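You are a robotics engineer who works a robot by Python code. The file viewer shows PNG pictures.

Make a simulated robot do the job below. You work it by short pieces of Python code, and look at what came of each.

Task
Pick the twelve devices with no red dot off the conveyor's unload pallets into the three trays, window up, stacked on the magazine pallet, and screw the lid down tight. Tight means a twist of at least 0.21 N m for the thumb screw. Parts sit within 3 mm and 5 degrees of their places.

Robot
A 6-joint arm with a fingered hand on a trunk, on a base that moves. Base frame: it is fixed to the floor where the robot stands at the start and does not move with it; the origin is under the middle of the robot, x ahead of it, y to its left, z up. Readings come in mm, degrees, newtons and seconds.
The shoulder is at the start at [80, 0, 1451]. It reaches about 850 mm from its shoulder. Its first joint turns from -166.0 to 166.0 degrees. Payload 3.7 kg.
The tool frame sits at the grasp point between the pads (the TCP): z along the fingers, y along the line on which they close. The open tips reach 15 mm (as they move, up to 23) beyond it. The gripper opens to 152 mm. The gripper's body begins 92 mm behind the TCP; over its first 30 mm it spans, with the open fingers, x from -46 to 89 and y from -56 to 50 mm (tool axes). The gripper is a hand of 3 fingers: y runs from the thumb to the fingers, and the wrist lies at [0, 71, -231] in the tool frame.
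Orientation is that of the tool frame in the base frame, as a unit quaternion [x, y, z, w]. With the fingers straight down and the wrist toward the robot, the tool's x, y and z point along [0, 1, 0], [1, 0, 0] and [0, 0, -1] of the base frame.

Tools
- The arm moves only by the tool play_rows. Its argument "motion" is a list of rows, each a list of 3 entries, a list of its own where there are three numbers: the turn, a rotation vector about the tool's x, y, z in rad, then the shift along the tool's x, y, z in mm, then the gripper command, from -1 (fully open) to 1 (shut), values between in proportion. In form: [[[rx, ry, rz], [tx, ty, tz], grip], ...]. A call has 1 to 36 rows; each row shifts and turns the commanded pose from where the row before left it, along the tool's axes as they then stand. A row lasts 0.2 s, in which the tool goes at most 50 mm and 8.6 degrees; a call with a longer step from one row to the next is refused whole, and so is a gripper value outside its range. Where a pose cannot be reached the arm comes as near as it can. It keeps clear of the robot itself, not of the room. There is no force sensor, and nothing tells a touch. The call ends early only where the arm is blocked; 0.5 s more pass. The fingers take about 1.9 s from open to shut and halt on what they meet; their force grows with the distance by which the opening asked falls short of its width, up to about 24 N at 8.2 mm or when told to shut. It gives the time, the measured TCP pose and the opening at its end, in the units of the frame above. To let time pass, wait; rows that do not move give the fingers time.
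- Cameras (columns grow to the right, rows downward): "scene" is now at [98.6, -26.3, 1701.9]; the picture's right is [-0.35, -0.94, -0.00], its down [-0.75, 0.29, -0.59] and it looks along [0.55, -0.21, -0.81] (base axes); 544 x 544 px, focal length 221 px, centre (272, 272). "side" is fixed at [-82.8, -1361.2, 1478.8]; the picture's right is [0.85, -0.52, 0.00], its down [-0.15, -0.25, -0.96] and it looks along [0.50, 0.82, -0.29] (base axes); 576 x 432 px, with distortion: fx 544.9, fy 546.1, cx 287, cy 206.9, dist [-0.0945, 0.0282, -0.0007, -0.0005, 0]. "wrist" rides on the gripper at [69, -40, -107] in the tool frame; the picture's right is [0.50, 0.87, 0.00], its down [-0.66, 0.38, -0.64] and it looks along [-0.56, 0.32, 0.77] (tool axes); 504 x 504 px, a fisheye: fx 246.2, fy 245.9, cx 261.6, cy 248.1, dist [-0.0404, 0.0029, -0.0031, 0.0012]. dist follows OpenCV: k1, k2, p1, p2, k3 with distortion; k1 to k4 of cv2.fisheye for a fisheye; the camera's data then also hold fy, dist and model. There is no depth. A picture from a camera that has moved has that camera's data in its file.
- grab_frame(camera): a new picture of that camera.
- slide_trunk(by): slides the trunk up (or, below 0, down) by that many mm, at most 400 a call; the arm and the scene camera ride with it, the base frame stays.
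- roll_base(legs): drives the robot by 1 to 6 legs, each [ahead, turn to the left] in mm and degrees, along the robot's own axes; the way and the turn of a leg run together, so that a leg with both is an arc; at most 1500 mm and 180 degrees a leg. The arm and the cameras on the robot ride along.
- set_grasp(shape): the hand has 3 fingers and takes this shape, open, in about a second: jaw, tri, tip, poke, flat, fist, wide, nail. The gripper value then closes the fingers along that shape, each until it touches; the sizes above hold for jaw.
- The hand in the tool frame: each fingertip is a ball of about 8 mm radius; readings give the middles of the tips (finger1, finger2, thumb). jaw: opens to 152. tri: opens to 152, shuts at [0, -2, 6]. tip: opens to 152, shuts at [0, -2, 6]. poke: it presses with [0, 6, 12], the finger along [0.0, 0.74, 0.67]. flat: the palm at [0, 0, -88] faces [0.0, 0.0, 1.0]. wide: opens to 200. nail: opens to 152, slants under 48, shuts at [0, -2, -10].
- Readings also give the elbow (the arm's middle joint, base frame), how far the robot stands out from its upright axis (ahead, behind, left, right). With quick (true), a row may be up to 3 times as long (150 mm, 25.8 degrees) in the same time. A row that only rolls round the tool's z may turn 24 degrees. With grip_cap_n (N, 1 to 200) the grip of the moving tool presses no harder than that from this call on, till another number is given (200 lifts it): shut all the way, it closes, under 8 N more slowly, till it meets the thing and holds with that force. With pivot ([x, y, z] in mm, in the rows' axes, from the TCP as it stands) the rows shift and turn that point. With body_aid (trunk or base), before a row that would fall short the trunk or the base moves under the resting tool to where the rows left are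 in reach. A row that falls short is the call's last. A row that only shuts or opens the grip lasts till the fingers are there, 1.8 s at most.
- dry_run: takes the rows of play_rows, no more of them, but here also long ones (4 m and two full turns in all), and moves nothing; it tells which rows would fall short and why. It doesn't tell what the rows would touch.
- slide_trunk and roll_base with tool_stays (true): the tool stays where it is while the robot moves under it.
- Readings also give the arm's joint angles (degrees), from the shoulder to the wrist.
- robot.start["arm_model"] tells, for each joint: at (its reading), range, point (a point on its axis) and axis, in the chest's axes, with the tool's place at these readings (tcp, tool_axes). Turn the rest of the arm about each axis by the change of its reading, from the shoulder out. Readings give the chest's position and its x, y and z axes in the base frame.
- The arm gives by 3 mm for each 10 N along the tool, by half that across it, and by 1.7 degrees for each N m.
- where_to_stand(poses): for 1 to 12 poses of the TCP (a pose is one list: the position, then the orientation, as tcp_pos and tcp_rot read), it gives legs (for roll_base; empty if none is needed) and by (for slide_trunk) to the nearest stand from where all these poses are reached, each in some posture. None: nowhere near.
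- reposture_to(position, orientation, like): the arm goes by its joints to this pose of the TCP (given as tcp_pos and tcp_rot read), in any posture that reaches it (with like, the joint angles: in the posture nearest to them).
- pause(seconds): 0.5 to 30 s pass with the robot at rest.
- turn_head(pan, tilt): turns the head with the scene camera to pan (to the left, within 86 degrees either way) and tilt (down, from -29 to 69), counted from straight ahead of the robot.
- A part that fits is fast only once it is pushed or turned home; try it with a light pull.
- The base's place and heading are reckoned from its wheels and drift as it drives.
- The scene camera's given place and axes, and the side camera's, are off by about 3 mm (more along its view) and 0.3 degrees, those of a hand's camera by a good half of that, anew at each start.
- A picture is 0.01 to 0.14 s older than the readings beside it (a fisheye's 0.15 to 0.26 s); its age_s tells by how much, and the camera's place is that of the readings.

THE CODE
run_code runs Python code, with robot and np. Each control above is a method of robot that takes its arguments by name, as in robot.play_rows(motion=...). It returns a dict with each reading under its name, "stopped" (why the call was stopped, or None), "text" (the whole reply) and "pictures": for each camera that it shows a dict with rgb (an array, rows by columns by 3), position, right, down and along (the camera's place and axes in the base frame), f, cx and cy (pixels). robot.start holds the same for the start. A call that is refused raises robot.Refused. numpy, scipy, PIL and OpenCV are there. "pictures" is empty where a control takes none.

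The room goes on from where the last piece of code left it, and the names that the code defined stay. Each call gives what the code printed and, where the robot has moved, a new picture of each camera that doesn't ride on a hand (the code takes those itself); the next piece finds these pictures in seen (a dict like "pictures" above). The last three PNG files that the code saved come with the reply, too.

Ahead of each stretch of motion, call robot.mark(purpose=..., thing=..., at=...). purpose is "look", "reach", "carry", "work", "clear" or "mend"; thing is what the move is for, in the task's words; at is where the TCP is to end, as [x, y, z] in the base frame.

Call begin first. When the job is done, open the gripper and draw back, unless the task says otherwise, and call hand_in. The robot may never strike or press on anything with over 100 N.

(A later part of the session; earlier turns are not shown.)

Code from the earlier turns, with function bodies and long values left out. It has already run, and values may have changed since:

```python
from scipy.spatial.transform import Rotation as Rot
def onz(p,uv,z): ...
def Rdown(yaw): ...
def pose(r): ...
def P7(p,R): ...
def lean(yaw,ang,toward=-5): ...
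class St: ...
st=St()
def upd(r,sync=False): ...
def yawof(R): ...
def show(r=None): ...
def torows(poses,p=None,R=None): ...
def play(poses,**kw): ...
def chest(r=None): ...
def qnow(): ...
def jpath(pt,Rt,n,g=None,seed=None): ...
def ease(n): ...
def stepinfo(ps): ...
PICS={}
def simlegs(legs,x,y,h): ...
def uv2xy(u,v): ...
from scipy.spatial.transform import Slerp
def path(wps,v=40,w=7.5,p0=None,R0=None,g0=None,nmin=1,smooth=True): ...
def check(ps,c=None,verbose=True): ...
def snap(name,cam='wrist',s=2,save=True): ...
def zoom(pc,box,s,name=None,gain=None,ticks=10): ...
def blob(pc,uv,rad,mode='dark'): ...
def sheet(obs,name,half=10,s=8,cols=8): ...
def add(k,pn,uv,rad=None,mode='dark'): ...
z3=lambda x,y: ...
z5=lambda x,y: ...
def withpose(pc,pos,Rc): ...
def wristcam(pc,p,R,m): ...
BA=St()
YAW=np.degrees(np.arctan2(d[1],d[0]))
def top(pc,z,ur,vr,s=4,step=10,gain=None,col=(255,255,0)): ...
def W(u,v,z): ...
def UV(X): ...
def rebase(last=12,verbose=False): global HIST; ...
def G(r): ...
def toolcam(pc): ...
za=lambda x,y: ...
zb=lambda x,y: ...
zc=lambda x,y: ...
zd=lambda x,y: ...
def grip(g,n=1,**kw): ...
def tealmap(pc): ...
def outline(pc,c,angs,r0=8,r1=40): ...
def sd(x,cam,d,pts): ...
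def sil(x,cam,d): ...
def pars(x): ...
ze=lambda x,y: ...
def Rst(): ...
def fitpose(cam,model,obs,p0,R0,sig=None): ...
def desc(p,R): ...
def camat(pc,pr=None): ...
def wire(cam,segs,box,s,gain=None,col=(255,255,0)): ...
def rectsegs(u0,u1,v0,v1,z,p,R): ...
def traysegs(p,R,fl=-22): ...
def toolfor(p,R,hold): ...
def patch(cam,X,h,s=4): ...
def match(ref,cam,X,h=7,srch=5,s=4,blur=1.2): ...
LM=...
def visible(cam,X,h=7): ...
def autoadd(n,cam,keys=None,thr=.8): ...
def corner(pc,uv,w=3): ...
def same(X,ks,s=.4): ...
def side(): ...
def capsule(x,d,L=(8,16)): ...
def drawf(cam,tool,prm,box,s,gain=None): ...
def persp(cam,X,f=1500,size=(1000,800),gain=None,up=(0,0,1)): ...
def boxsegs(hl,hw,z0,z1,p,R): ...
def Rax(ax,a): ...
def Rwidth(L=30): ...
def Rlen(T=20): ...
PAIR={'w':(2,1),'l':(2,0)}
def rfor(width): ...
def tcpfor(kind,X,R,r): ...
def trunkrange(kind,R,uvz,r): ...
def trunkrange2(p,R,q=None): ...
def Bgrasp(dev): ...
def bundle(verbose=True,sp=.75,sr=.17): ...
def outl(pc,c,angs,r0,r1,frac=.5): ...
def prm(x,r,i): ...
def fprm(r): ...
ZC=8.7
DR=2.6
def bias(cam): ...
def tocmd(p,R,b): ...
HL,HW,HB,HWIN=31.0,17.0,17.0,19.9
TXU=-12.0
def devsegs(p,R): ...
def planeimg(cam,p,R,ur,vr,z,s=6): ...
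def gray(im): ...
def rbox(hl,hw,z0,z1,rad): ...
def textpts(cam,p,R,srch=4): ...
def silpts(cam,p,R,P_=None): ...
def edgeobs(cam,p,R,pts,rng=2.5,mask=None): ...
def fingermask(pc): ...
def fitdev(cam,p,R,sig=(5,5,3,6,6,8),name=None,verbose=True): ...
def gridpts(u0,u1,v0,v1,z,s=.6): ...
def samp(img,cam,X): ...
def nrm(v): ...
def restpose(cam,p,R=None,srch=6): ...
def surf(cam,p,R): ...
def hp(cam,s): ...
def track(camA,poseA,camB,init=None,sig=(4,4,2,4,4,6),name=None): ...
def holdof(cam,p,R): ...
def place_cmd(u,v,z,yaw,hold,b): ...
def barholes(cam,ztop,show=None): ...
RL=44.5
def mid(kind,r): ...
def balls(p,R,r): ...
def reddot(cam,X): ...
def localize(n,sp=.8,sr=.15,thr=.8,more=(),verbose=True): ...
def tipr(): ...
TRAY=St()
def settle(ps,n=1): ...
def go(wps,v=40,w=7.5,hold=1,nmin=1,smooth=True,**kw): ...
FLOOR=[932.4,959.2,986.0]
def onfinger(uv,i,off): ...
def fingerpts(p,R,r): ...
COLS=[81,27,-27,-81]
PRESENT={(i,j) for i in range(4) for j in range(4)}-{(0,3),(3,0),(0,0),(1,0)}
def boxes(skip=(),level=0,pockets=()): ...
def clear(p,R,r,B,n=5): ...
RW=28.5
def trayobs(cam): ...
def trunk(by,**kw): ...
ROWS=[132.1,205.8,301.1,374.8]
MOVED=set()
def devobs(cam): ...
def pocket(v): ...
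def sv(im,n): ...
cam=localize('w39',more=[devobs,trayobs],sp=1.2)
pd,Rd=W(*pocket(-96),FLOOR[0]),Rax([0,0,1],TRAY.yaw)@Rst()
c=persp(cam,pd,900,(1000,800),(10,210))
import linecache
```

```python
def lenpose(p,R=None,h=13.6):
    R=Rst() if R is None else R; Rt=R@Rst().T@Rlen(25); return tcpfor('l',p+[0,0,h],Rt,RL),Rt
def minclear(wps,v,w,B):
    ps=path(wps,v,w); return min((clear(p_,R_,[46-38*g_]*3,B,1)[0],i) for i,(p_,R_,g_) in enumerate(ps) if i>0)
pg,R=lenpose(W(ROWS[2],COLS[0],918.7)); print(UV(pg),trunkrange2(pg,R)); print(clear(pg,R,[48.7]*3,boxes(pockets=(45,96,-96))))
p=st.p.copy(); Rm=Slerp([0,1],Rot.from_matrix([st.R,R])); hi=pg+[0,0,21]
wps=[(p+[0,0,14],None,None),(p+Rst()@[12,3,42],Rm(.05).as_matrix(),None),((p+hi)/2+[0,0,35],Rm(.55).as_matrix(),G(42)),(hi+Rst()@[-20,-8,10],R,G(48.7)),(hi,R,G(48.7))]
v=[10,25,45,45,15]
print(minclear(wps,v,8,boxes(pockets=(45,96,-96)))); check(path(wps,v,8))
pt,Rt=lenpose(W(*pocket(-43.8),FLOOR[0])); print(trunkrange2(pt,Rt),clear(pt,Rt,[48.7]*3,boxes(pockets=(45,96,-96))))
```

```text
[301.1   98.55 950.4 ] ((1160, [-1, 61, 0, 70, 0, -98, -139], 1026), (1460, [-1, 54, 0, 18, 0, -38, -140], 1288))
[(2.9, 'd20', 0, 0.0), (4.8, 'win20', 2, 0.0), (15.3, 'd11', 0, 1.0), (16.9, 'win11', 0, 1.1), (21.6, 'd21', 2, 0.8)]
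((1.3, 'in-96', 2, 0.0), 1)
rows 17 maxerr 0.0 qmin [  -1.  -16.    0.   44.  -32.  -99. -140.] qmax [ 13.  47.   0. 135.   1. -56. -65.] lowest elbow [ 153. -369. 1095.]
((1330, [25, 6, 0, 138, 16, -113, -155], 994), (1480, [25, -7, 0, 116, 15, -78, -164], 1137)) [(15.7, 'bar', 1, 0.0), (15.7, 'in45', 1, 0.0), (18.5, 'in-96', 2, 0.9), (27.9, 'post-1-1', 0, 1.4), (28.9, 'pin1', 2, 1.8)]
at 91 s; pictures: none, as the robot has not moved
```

```python
robot.mark(purpose='reach',thing='device with no red dot',at=pg.tolist())
go(wps,v,8); tipr(); snap('w41'); cam=localize('w41',more=[devobs],sp=1.2)
d0=restpose(cam,W(ROWS[2],COLS[0],918.7)); print(UV(balls(*cam['tool'],48.7)))
sv(top(cam,936,(230,380),(0,140),6,gain=(0,200)),'a.png')
```

```text
rows 18 maxerr 0.0 qmin [  -1.  -16.    0.   44.  -32.  -99. -140.] qmax [ 13.  47.   0. 135.   1. -56. -65.] lowest elbow [ 153. -369. 1095.]
t 94.9 tcp [ 763.3 -334.9  970.7] yaw 147.2 z [ 0.03  0.42 -0.91] err [-0.08 -0.72 -0.7 ] [-0.07  0.3  -0.04] gap 80.8 stop None
  q [-1.2, 47.3, 0.0, 42.3, 0.3, -56.0, -139.7] chest [83.0, -367.8, 1437.5] tips [[42.0, 24.5, 6.2], [-41.8, 24.3, 6.0], [0.3, -48.9, 6.4]]
   t 94.9 gap 80.8 r [48.62 48.35 48.9 ] z [6.2 6.  6.4]
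w41 loc [ 1.82  0.55 -2.66  0.09 -0.08  0.15] [('R1', 0.2), ('20', 0.2), ('20', 0.2), ('21', 0.1), ('21', 0.1)] tool-cmd [ 1.74 -0.17 -3.36] [0.02 0.22 0.11]
rest uvz [301.24  80.88 918.7 ] rot(u,v,z) [ 0.    0.   -0.21] ncc 0.95 seen 1.00
[[258.38  79.05 949.11]
 [302.8  148.87 981.45]
 [347.23  79.21 948.77]]
at 95 s; pictures: scene, side, w41.png, a.png
```

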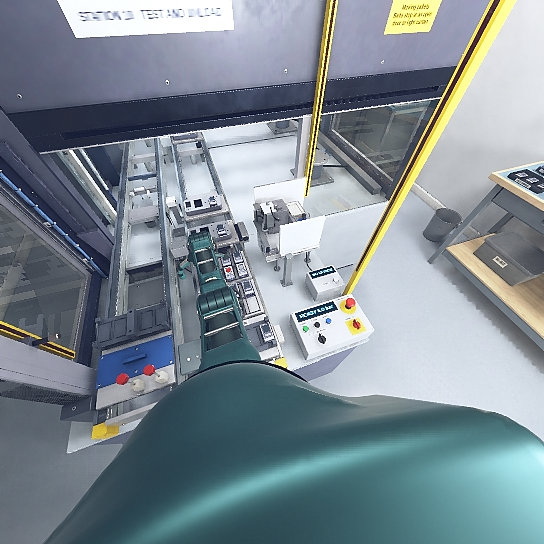

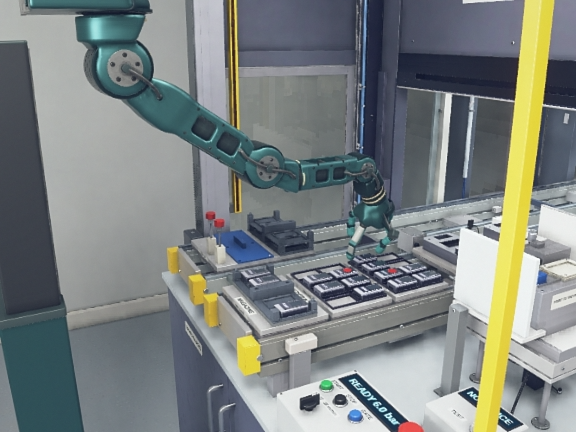

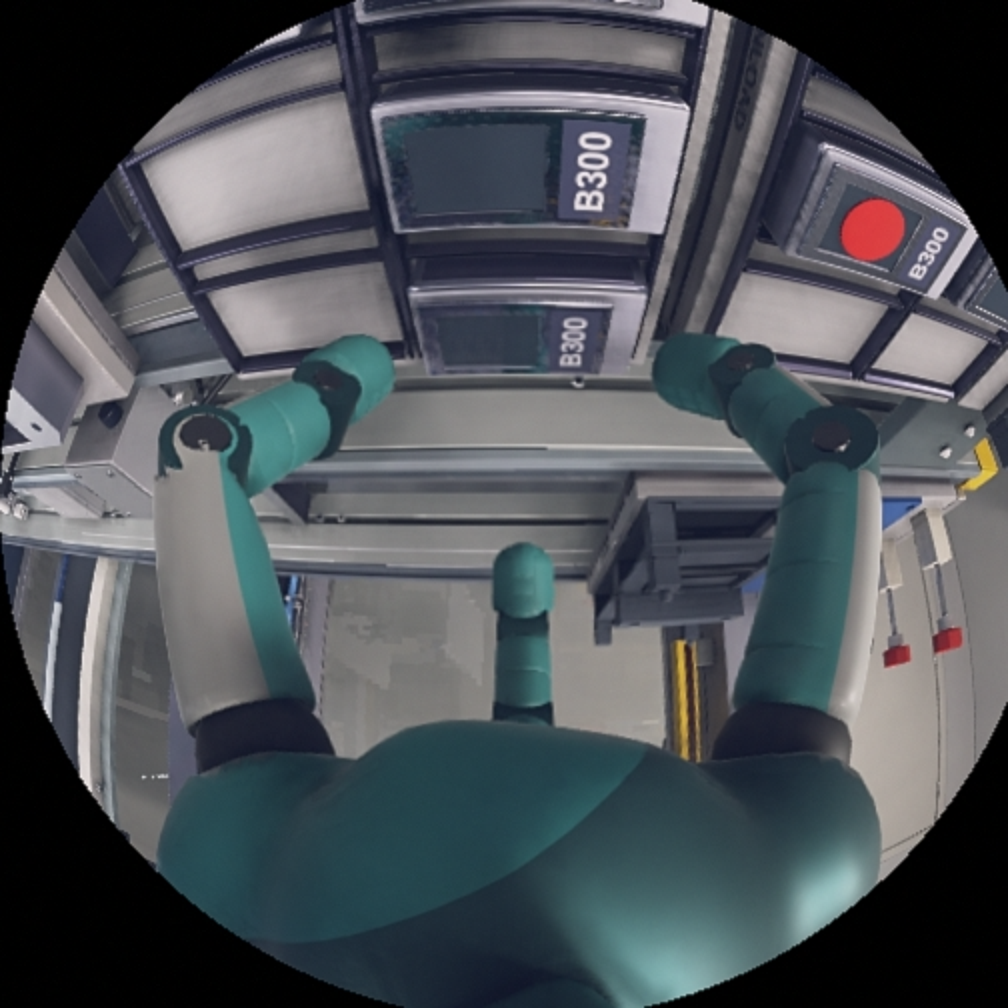

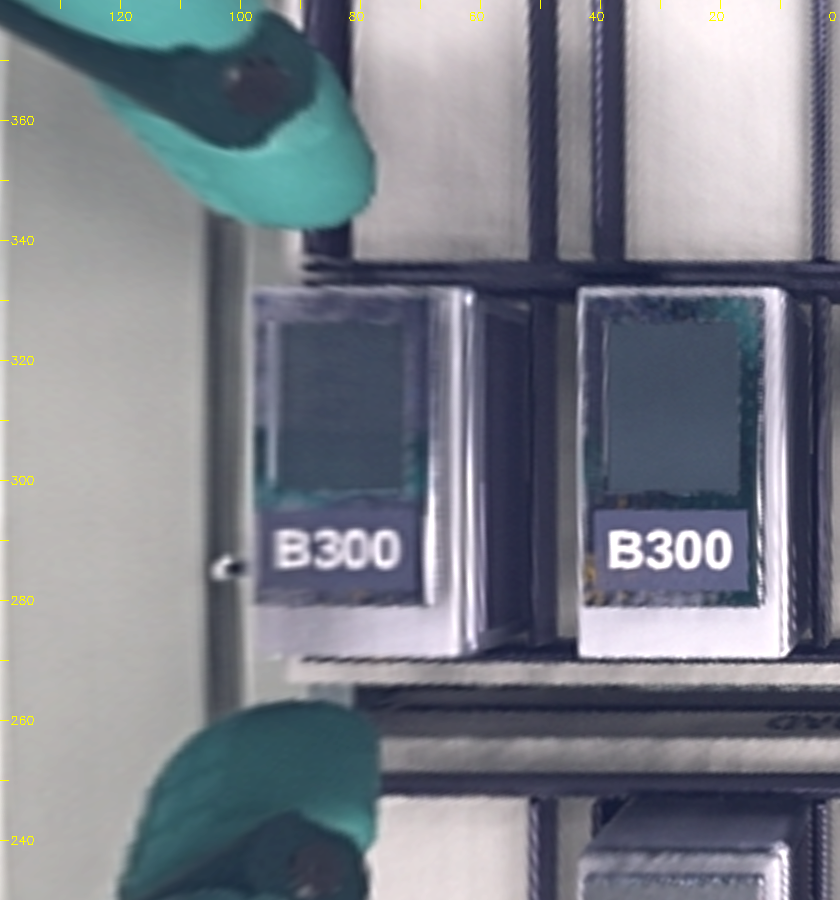

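```python
b=bias(cam); pg,R=lenpose(d0[0],h=14.1); pt,Rt=tocmd(pg,R,b)
ps=[(pt+[0,0,d],Rt,st.g) for d in (12,7,3,1,0,0)]; check(ps); play(ps); show(); tipr()
snap('w42',save=False); cam=localize('w42',more=[devobs],sp=1.5); d0=restpose(cam,d0[0]); print(UV(balls(*cam['tool'],44.5)))
```

```text
rows 6 maxerr 0.0 qmin [  -1.   46.    0.   40.    0.  -56. -139.] qmax [  -1.   47.    0.   44.    0.  -52. -139.] lowest elbow [ 433. -383. 1226.]
t 96.3 tcp [ 761.4 -335.7  953.8] yaw 147.2 z [ 0.03  0.42 -0.91] err [-0.37 -1.57 -0.46] [-0.05  0.53  0.06] gap 80.8 stop None
  q [-1.1, 47.8, 0.0, 37.4, 0.4, -51.5, -139.8] chest [83.0, -367.7, 1437.5] tips [[42.0, 24.5, 6.2], [-41.8, 24.3, 6.0], [0.3, -48.9, 6.4]]
   t 96.3 gap 80.8 r [48.62 48.35 48.9 ] z [6.2 6.  6.4]
w42 loc [ 1.47  0.28 -2.79  0.1  -0.05  0.19] [('R1', 0.2), ('20', 0.2), ('20', 0.2), ('21', 0.1), ('21', 0.2)] tool-cmd [ 1.1  -1.29 -3.25] [0.04 0.47 0.26]
rest uvz [301.27  80.86 918.7 ] rot(u,v,z) [ 0.  0. -0.] ncc 0.92 seen 1.00
[[259.88  79.61 933.09]
 [300.63 143.74 962.78]
 [341.46  79.82 932.73]]
at 96 s; pictures: scene, side
```

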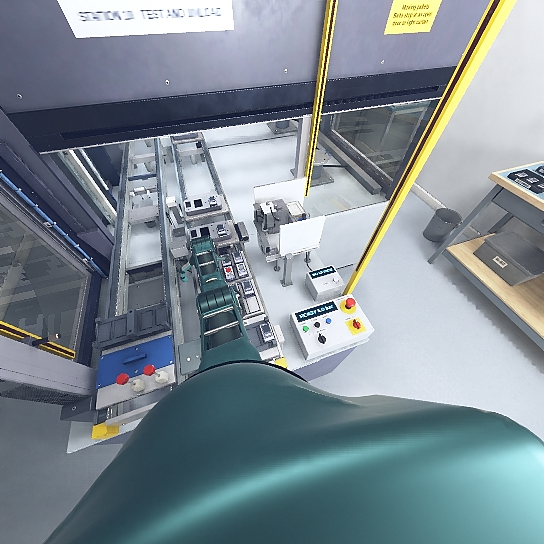

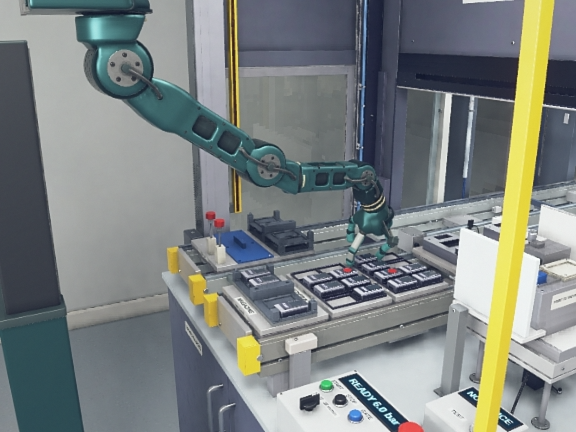

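```python
p=st.p+Rst()@[.5,1.3,-.2]; play([(p,st.R,G(33))]*3,grip_cap_n=6); tipr()
snap('w43',save=False); cam=localize('w43',more=[devobs],sp=1.5); d1=track(BA.cam['w42'],d0,cam,init=d0,sig=(1.5,2,1,2,2,2))
T=np.linalg.norm(np.array(st.r['fingertips'])[:,:2],axis=1)
if 41.5<T[0]<46 and 41.5<T[2]<46:
    PRESENT.discard((2,0))
    robot.mark(purpose='carry',thing='device with no red dot',at=lenpose(W(*pocket(-43.8),FLOOR[0]))[0].tolist())
    p=st.p.copy(); ps=[(p+[0,0,d],st.R,st.g) for d in (2,6,13,21,26,26)]; check(ps); play(ps); tipr(); snap('w44',save=False); cam=localize('w44',more=[devobs],sp=1.5)
    d2=track(BA.cam['w43'],d1,cam,sig=(1.5,2,1.5,3,3,3),name='a.png')
```

```text
t 97.3 gap 68.1 r [43.46 34.92 44.7 ] z [5.1 4.9 6.3]
w43 loc [ 1.79 -0.09 -3.09  0.03 -0.04  0.01] [('R1', 0.1), ('21', 0.1), ('21', 0.1)] tool-cmd [ 1.8  -1.41 -3.35] [-0.09  0.32  0.14]
held uvz [301.9   81.56 919.24] rot(u,v,z) [-0.92 -0.73 -0.64] moved in hand [ 0.46  0.91  0.54 -0.92 -0.73 -0.64] ncc 0.84
rows 6 maxerr 0.0 qmin [  -2.   46.    0.   40.    0.  -59. -139.] qmax [  -2.   47.    0.   47.    0.  -53. -139.] lowest elbow [ 431. -383. 1224.]
   t 98.8 gap 66.8 r [43.46 32.98 43.5 ] z [5.1 3.  5.5]
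w44 loc [ 1.48  0.81 -3.26  0.03 -0.07  0.05] [('R1', 0.1), ('21', 0.1), ('21', 0.0)] tool-cmd [ 2.39 -0.61 -3.72] [-0.13  0.41  0.1 ]
held uvz [301.87  83.34 944.64] rot(u,v,z) [-0.72 -0.38 -0.2 ] moved in hand [-0.43  0.9  -0.24  0.25  0.27  0.47] ncc 0.88
at 99 s; pictures: scene, side, a.png
```

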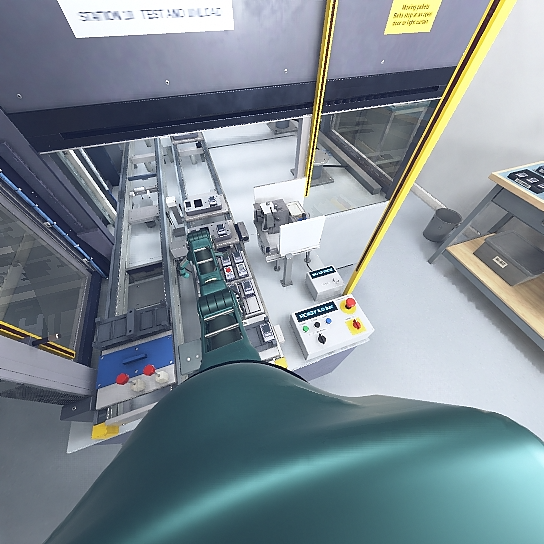

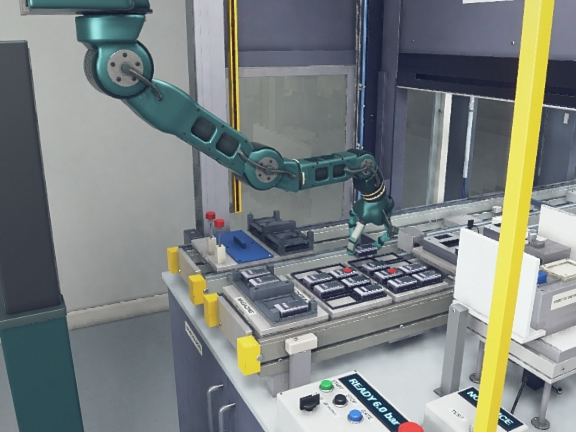

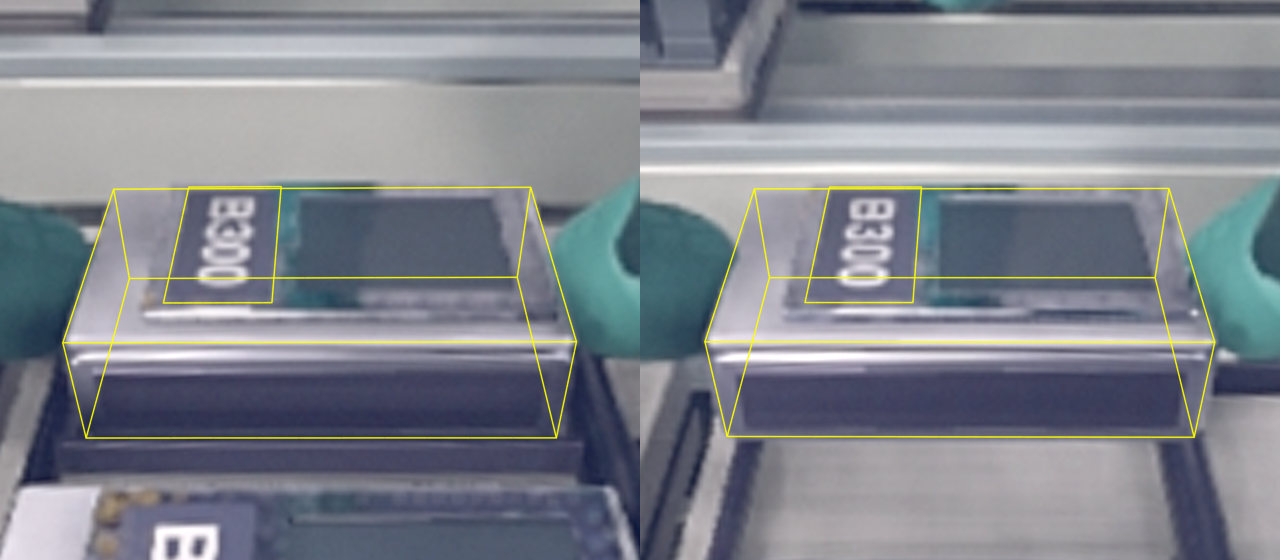

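```python
hold=holdof(cam,*d2); camH=cam; b=(np.array([1.,-.5,-.8]),bias(cam)[1])
pt,Rt=place_cmd(*pocket(-43.8+.6),FLOOR[0]+8,TRAY.yaw,hold,b)
wps=[(pt+Rst()@[190,70,24],Rt,None),(pt+Rst()@[85,6,17],Rt,None),(pt+Rst()@[8,0,7],Rt,None),(pt,Rt,None)]; v=[42,42,30,8]
print(minclear(wps,v,8,boxes(pockets=(45,96,-96))))
go(wps,v); tipr(); snap('w45',save=False); cam=localize('w45',more=[trayobs,devobs],sp=1.2); print(barholes(cam,TRAY.top)); d3=track(camH,d2,cam,sig=(1,1.5,1.5,3,3,3))
def pocketview(cam,d,v,level,name='a.png',f=1000):
    c=persp(cam,d[0]+[0,0,4],f,(1000,700),(10,210)); P_=W(*pocket(v),FLOOR[level]); R_=Rax([0,0,1],TRAY.yaw)@Rst()
    c2=dict(c); c2['rgb']=wire(c,rectsegs(-33.3,33.3,-19.5,19.5,4,P_,R_)+rectsegs(-50.7,50.7,-10.5,10.5,23.1,W(*pocket(0),FLOOR[level]),R_),(0,0,1000,700),1,col=(255,60,60))
    sv(wire(c2,devsegs(*d),(0,0,1000,700),1),name)
pocketview(cam,d3,-43.8,0)
print(restpose(cam,W(*pocket(-96),FLOOR[0])) and '')
sv(top(cam,936.4,(-70,70),(-130,20),6,gain=(20,180)),'b.png')
```

```text
((15.0, 'bar', 1, 0.0), 11)
rows 13 maxerr 0.0 qmin [  -1.   -4.    0.   56.    1.  -91. -161.] qmax [  25.   42.    0.  125.   15.  -64. -140.] lowest elbow [ 171. -377. 1094.]
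t 101.5 tcp [ 451.  -433.9  971.3] yaw 147.0 z [ 0.04  0.43 -0.9 ] err [-0.03 -1.36 -1.79] [-0.01  0.04  0.07] gap 66.6 stop None
  q [25.6, -4.2, 0.0, 124.3, 15.1, -89.5, -161.6] chest [82.5, -368.2, 1436.5] tips [[37.6, 21.8, 5.1], [-28.5, 16.6, 3.0], [0.0, -43.5, 5.5]]
   t 101.5 gap 66.6 r [43.46 32.98 43.5 ] z [5.1 3.  5.5]
w45 loc [ 1.21 -0.56  1.92  0.09  0.21 -0.12] [('labFR', 0.6), ('R1', 0.2), ('TF', 0.5), ('TN', 0.2), ('02', 0.3)] tool-cmd [ 1.18 -1.91  0.12] [ 0.08  0.25 -0.05]
{'TF': array([37.27, -1.17,  0.96]), 'TN': array([-38.6 ,  -0.17,   0.96])}
held uvz [ -1.24 -46.1  939.26] rot(u,v,z) [-5.12  0.6   0.2 ] moved in hand [-0.4  -0.23 -2.05 -5.33  0.77  0.9 ] ncc 0.59
rest uvz [ -2.04 -95.02 932.4 ] rot(u,v,z) [ 0.    0.   -0.37] ncc 0.96 seen 1.00
at 102 s; pictures: scene, side, a.png, b.png
```

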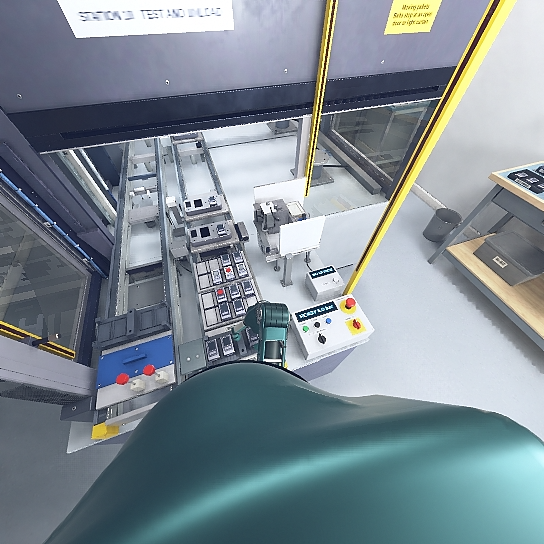

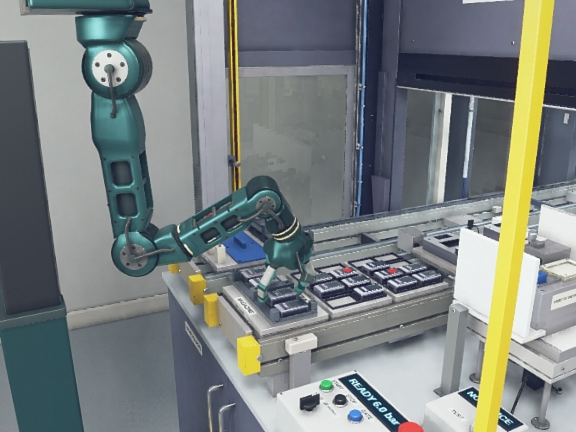

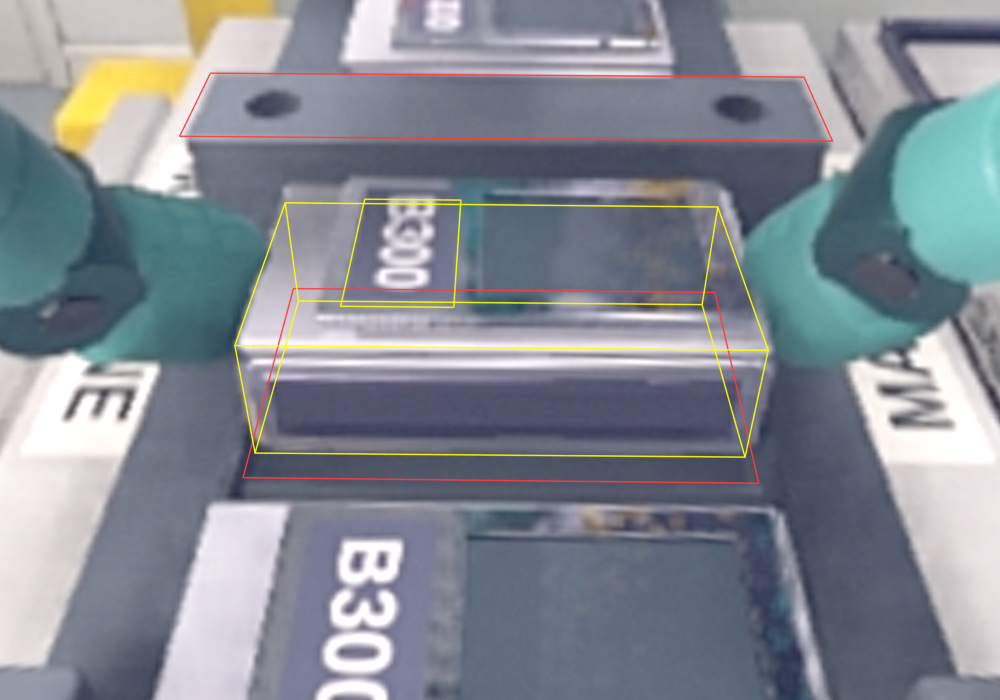

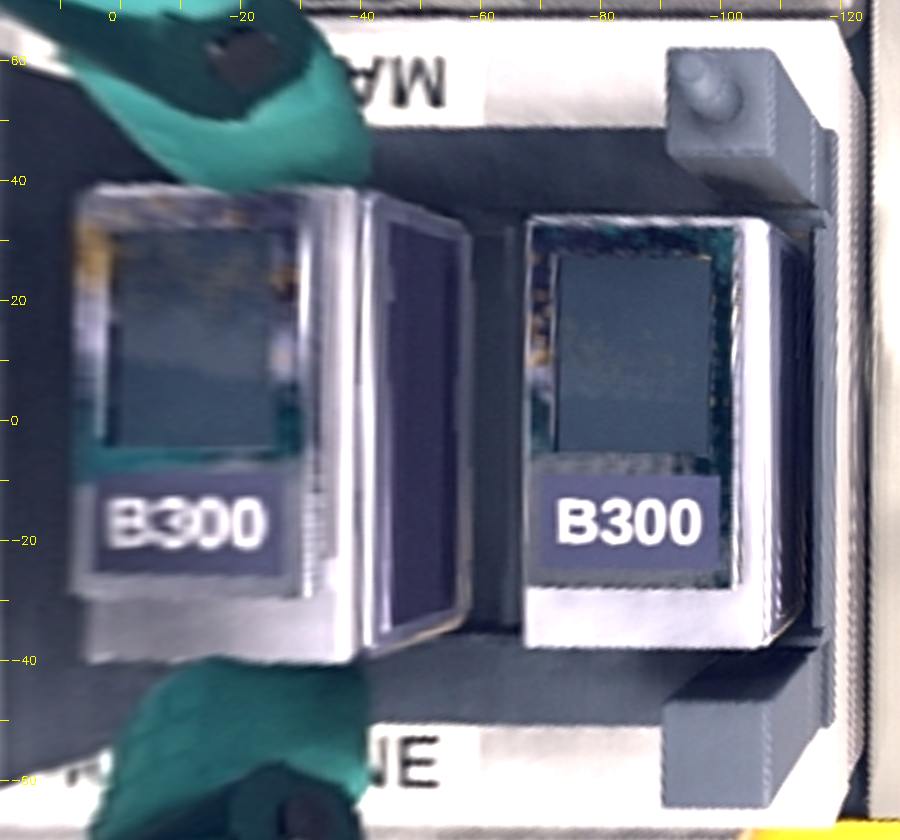

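```python
def held(cam,hold):
    t=cam['tool']; return t[0]+t[1]@hold[0],t[1]@hold[1]
def textdev(cam,d):
    out=[]
    for Xd,uv,s_ in textpts(cam,*d,6):
        n=d[1][:,2]; o=cam['position']; X=d[0]+d[1]@Xd
        ray=onz(cam,uv,X[2])[0]-o; Y=o+ray*((X-o)@n)/(ray@n); out.append((d[1].T@(Y-X))[:2].round(2).tolist()+[round(float(s_),2)])
    return out
d3=held(cam,hold); print(desc(*d3),textdev(cam,d3),textdev(camH,held(camH,hold)))
pocketview(cam,d3,-43.8,0)
```

```text
uvz [ -0.67 -44.67 941.26] rot(u,v,z) [ 0.22 -0.14 -0.71] [[-0.05, -0.71, 0.9], [-0.03, -0.34, 0.93]] [[-0.1, -0.07, 0.93], [-0.07, 0.05, 0.93]]
at 102 s; pictures: a.png
```

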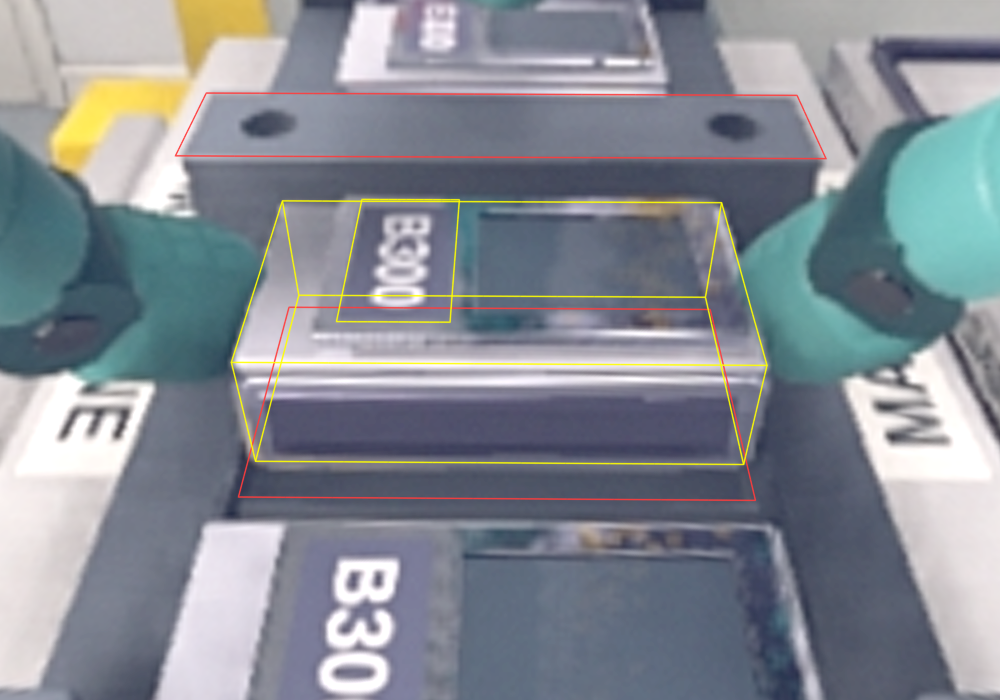

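```python
b=bias(cam); pt,Rt=place_cmd(*pocket(-43.8+1.0),FLOOR[0]-.3,TRAY.yaw,hold,b)
play([(pt+[0,0,d],Rt,st.g) for d in (7,4,1.5,0,0)]); show(); snap('w46',save=False); cam=localize('w46',more=[trayobs,devobs],sp=1.2); d4=held(cam,hold); print(desc(*d4),textdev(cam,d4))
if UV(d4[0])[2]<FLOOR[0]+2 and all(abs(t[1])<1.5 for t in textdev(cam,d4)):
    robot.mark(purpose='clear',thing='device with no red dot',at=(st.p+[0,0,30]).tolist())
    grip(G(48.5),2); tipr(); snap('w47',save=False); cam=localize('w47',more=[trayobs,devobs],sp=1.2); d4=restpose(cam,W(*pocket(-43.8),FLOOR[0])); restpose(cam,W(*pocket(-96),FLOOR[0]))
pocketview(cam,d4,-43.8,0)
```

```text
t 103.0 tcp [ 452.  -432.5  965.2] yaw 146.8 z [ 0.04  0.43 -0.9 ] err [ 1.11 -1.77  1.33] [ 0.04 -0.29 -0.28] gap 66.6 stop None
  q [25.1, -4.8, 0.0, 123.4, 14.8, -87.9, -161.6] chest [82.1, -368.0, 1436.6] tips [[37.6, 21.8, 5.1], [-28.5, 16.6, 3.0], [0.0, -43.5, 5.5]]
w46 loc [-0.52  0.05 -0.57 -0.01  0.28 -0.01] [('R1', 0.2), ('TF', 0.1), ('TN', 0.1)] tool-cmd [ 0.59 -1.72  0.76] [ 0.03 -0.01 -0.29]
uvz [ -1.54 -42.87 932.74] rot(u,v,z) [-0.02 -0.26 -0.79] [[-0.16, 0.17, 0.94], [-0.09, 0.21, 0.94]]
t 104.3 tcp [ 452.  -432.2  964.3] yaw 146.9 z [ 0.04  0.43 -0.9 ] err [ 1.11 -1.47  0.43] [ 0.11 -0.15 -0.2 ] gap 81.4 stop None
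  q [25.1, -4.9, 0.0, 123.1, 14.8, -87.7, -161.7] chest [82.5, -368.2, 1436.5] tips [[42.9, 25.0, 6.2], [-40.5, 24.1, 5.8], [0.3, -49.5, 6.7]]
   t 104.3 gap 81.4 r [49.65 47.13 49.5 ] z [6.2 5.8 6.7]
w47 loc [-0.59  0.36 -1.54 -0.02  0.14 -0.08] [('R1', 0.2), ('TF', 0.1), ('TN', 0.1)] tool-cmd [ 0.52 -1.11 -1.11] [ 0.09 -0.01 -0.28]
rest uvz [ -1.74 -42.35 932.4 ] rot(u,v,z) [ 0.    0.   -0.66] ncc 0.88 seen 1.00
rest uvz [ -2.23 -94.03 932.4 ] rot(u,v,z) [ 0.   0.  -0.5] ncc 0.96 seen 1.00
at 104 s; pictures: scene, side, a.png
```

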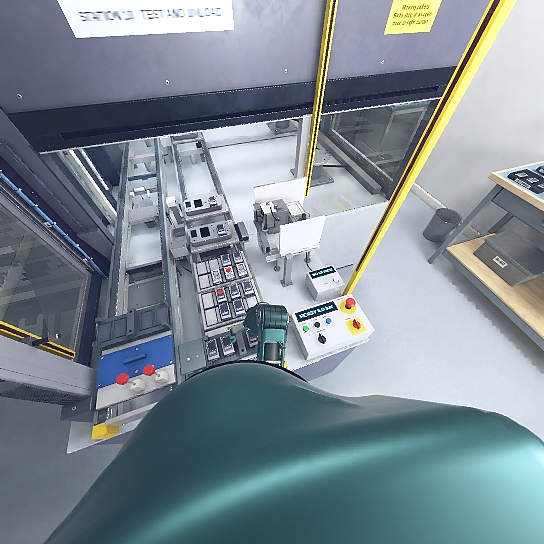

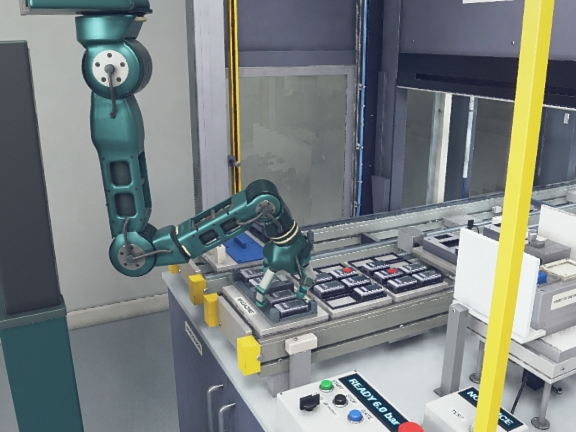

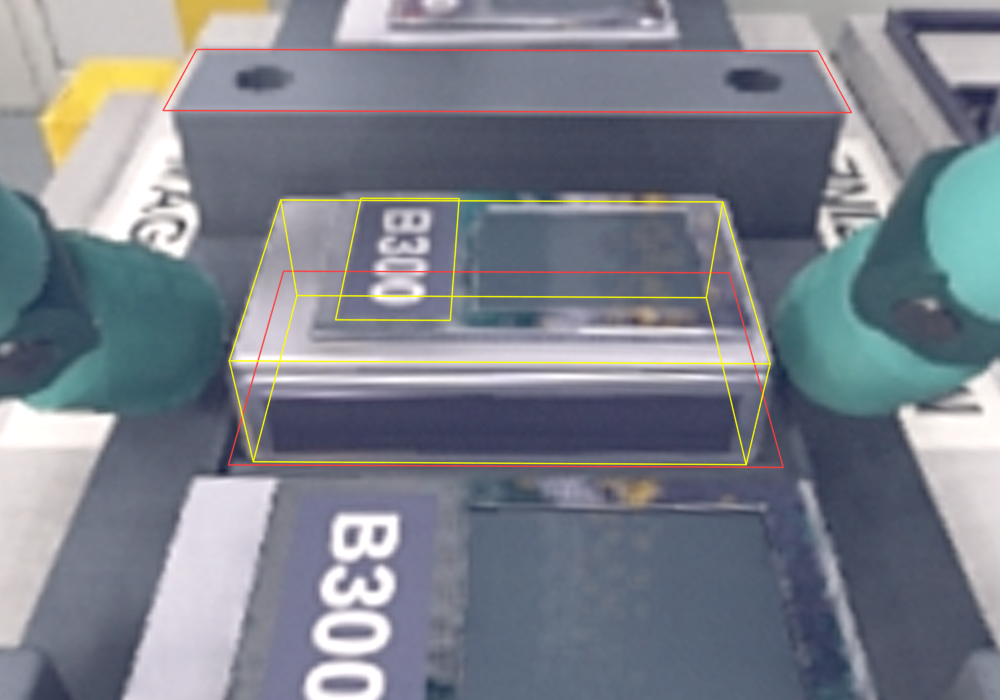

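```python
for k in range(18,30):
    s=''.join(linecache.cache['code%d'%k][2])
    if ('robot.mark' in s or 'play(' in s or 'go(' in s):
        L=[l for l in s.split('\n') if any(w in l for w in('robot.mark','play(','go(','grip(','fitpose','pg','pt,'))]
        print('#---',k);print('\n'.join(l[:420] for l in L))
for k in sorted(BA.X): print(k,UV(BA.X[k]),end='; ')
print(list(LM)); print(list(BA.cam))
```

```text
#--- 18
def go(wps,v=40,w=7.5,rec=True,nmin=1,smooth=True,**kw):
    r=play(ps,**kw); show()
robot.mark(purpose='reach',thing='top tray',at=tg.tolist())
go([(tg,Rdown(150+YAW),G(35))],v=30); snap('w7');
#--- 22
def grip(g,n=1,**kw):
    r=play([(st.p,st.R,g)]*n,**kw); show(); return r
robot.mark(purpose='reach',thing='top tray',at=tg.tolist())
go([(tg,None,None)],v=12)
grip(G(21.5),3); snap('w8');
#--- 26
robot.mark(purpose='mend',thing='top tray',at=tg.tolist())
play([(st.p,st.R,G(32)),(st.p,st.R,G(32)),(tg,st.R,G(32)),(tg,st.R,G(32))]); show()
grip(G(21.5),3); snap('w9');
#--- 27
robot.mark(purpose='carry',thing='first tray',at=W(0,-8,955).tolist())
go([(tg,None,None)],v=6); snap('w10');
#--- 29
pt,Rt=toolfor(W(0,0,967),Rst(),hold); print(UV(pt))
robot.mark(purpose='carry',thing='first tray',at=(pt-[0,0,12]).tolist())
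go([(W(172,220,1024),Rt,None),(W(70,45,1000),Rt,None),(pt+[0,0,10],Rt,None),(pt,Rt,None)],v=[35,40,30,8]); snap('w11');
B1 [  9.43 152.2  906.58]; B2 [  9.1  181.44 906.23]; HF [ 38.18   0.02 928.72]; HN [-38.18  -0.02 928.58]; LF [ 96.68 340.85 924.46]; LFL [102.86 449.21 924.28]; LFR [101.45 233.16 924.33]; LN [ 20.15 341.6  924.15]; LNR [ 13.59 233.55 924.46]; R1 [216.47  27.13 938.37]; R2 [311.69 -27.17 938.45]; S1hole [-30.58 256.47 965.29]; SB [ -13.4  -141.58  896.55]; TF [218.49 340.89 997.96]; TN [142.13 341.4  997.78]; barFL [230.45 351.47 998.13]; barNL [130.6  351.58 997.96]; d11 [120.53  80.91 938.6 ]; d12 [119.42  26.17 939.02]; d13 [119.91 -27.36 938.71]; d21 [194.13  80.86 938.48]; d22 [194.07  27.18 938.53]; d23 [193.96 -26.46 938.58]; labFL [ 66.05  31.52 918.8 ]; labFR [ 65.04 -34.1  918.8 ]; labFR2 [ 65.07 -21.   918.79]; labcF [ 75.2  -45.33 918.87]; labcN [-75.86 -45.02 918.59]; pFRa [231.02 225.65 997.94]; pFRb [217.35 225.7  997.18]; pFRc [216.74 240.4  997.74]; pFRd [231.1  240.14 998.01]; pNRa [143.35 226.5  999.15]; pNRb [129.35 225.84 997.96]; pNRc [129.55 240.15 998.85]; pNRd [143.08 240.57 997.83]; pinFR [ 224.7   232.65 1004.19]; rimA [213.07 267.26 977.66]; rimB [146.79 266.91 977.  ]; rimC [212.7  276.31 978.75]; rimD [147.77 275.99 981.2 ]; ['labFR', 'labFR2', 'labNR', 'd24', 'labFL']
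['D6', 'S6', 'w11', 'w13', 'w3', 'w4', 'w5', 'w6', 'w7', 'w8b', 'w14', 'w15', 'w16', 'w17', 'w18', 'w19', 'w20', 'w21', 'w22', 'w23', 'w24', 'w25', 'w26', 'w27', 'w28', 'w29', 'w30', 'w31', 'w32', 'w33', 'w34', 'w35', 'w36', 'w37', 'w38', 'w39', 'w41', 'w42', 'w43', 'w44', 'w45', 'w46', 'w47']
at 104 s; pictures: none, as the robot has not moved
```

```python
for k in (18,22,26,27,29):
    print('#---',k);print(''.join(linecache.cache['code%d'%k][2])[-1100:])
for n in ['w7','w8','w9','w10','w11','w12']: print(n,UV(PICS[n]['cmd'][0]),UV(pose(PICS[n]['r'])[0]),PICS[n]['r']['fingertips'],PICS[n]['r']['chest position'])
sv(np.hstack([zoom(PICS['w9'],(100,0,420,350),2),zoom(PICS['w11'],(100,0,420,350),2)]),'a.png')
```

```text
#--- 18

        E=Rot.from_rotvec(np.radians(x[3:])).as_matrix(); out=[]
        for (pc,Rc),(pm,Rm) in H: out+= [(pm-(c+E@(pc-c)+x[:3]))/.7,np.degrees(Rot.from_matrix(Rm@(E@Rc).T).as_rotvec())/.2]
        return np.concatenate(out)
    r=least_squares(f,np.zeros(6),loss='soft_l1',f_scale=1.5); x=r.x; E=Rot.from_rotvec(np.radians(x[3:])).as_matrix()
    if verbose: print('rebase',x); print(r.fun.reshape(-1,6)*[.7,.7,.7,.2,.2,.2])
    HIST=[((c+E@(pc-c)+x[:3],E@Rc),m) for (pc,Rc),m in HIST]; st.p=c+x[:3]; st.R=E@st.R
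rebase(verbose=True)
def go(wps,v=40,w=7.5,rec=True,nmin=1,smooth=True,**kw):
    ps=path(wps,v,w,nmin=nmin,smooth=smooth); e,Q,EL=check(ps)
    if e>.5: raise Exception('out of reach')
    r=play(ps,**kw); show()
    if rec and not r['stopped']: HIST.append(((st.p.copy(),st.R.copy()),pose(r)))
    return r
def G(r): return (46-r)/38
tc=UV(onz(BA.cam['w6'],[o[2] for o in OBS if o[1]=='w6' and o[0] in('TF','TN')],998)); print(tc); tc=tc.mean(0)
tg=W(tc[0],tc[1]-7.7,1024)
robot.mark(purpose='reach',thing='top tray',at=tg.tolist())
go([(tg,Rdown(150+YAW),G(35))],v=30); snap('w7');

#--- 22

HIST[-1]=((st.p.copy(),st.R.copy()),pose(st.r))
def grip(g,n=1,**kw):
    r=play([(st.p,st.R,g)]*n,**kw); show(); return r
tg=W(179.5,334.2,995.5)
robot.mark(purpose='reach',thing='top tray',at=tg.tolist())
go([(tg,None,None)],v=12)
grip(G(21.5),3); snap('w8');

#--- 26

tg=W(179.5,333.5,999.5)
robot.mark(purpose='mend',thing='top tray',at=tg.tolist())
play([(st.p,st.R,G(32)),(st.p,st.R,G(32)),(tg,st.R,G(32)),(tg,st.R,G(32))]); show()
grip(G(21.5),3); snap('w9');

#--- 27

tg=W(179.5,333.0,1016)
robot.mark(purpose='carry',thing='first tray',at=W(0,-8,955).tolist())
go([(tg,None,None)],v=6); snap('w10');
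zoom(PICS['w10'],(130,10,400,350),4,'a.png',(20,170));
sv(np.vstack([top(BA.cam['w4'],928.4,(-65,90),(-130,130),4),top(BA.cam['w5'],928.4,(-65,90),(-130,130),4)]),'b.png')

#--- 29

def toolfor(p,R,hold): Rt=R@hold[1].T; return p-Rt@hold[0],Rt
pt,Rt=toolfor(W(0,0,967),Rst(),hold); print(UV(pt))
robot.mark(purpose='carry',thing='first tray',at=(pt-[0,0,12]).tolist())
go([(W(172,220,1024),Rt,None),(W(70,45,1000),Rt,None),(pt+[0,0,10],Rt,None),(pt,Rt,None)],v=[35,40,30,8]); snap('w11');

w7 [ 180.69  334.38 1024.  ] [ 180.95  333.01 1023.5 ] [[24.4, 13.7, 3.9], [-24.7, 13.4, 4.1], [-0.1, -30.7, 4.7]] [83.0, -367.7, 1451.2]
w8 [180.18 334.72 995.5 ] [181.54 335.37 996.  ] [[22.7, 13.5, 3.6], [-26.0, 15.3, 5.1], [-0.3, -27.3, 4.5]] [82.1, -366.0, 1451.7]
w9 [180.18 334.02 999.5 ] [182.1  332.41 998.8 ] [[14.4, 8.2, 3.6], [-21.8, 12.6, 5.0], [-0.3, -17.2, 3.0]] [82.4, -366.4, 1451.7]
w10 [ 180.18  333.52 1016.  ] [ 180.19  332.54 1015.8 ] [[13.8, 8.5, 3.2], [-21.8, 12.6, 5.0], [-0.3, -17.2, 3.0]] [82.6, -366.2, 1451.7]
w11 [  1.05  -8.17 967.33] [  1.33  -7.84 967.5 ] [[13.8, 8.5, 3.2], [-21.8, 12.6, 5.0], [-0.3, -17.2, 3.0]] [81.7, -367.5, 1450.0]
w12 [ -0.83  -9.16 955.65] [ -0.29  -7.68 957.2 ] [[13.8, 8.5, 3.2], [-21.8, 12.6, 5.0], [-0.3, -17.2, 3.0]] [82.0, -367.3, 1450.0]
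at 104 s; pictures: a.png
```

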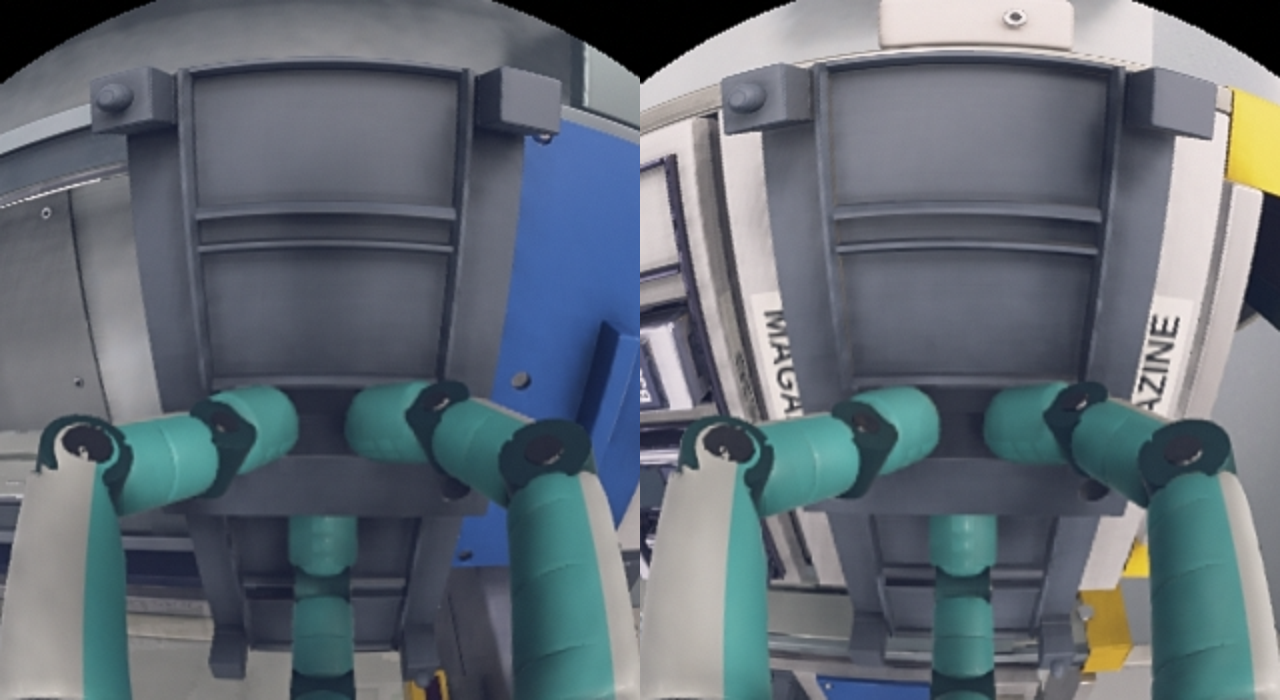

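```python
R=Rdown(150+YAW); pg=W(179.8,333.6,972.8); hi=pg+[0,0,24]
p=st.p.copy(); Rm=Slerp([0,1],Rot.from_matrix([st.R,R]))
wps=[(p+[0,0,16],None,None),(p+Rst()@[10,8,42],Rm(.1).as_matrix(),None),(W(85,130,1025),Rm(.6).as_matrix(),G(40)),(hi+Rst()@[-12,-30,14],R,G(34)),(hi,R,G(34))]; v=[12,25,45,45,18]
print(minclear(wps,v,8,boxes(pockets=(45,96,-96,-43))),trunkrange2(pg,R),trunkrange2(W(0,-8,1020),R))
robot.mark(purpose='reach',thing='second tray',at=pg.tolist())
go(wps,v,8); tipr(); snap('w48'); cam=localize('w48',sp=1.2)
```

```text
((1.7, 'in-43', 2, 0.0), 1) ((1160, [-40, 67, 0, 64, -40, -110, -130], 1059), (1460, [-40, 56, 0, 20, -41, -67, -95], 1300)) ((1380, [-3, 6, 0, 143, -24, -113, -161], 1044), (1480, [-3, -7, 0, 130, -22, -89, -151], 1137))
rows 17 maxerr 0.0 qmin [ -40.   -5.    0.   43.  -38. -100. -161.] qmax [  25.   51.    0.  130.   15.  -81. -107.] lowest elbow [ 168. -376. 1094.]
t 107.9 tcp [664.2 -90.3 996.7] yaw 144.9 z [-0.01 -0.   -1.  ] err [ 0.59 -1.09 -0.1 ] [-0.21  0.41  0.06] gap 52.1 stop None
  q [-39.5, 50.9, 0.0, 41.7, -37.9, -80.3, -106.6] chest [82.4, -367.9, 1436.5] tips [[30.0, 17.1, 6.0], [-30.5, 17.4, 6.3], [0.2, -34.0, 5.7]]
   t 107.9 gap 52.1 r [34.53 35.11 34.  ] z [6.  6.3 5.7]
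w48 loc [0. 0. 0. 0. 0. 0.] [] tool-cmd [ 0.59 -1.09 -0.1 ] [-0.21  0.41  0.06]
at 108 s; pictures: scene, side, w48.png
```

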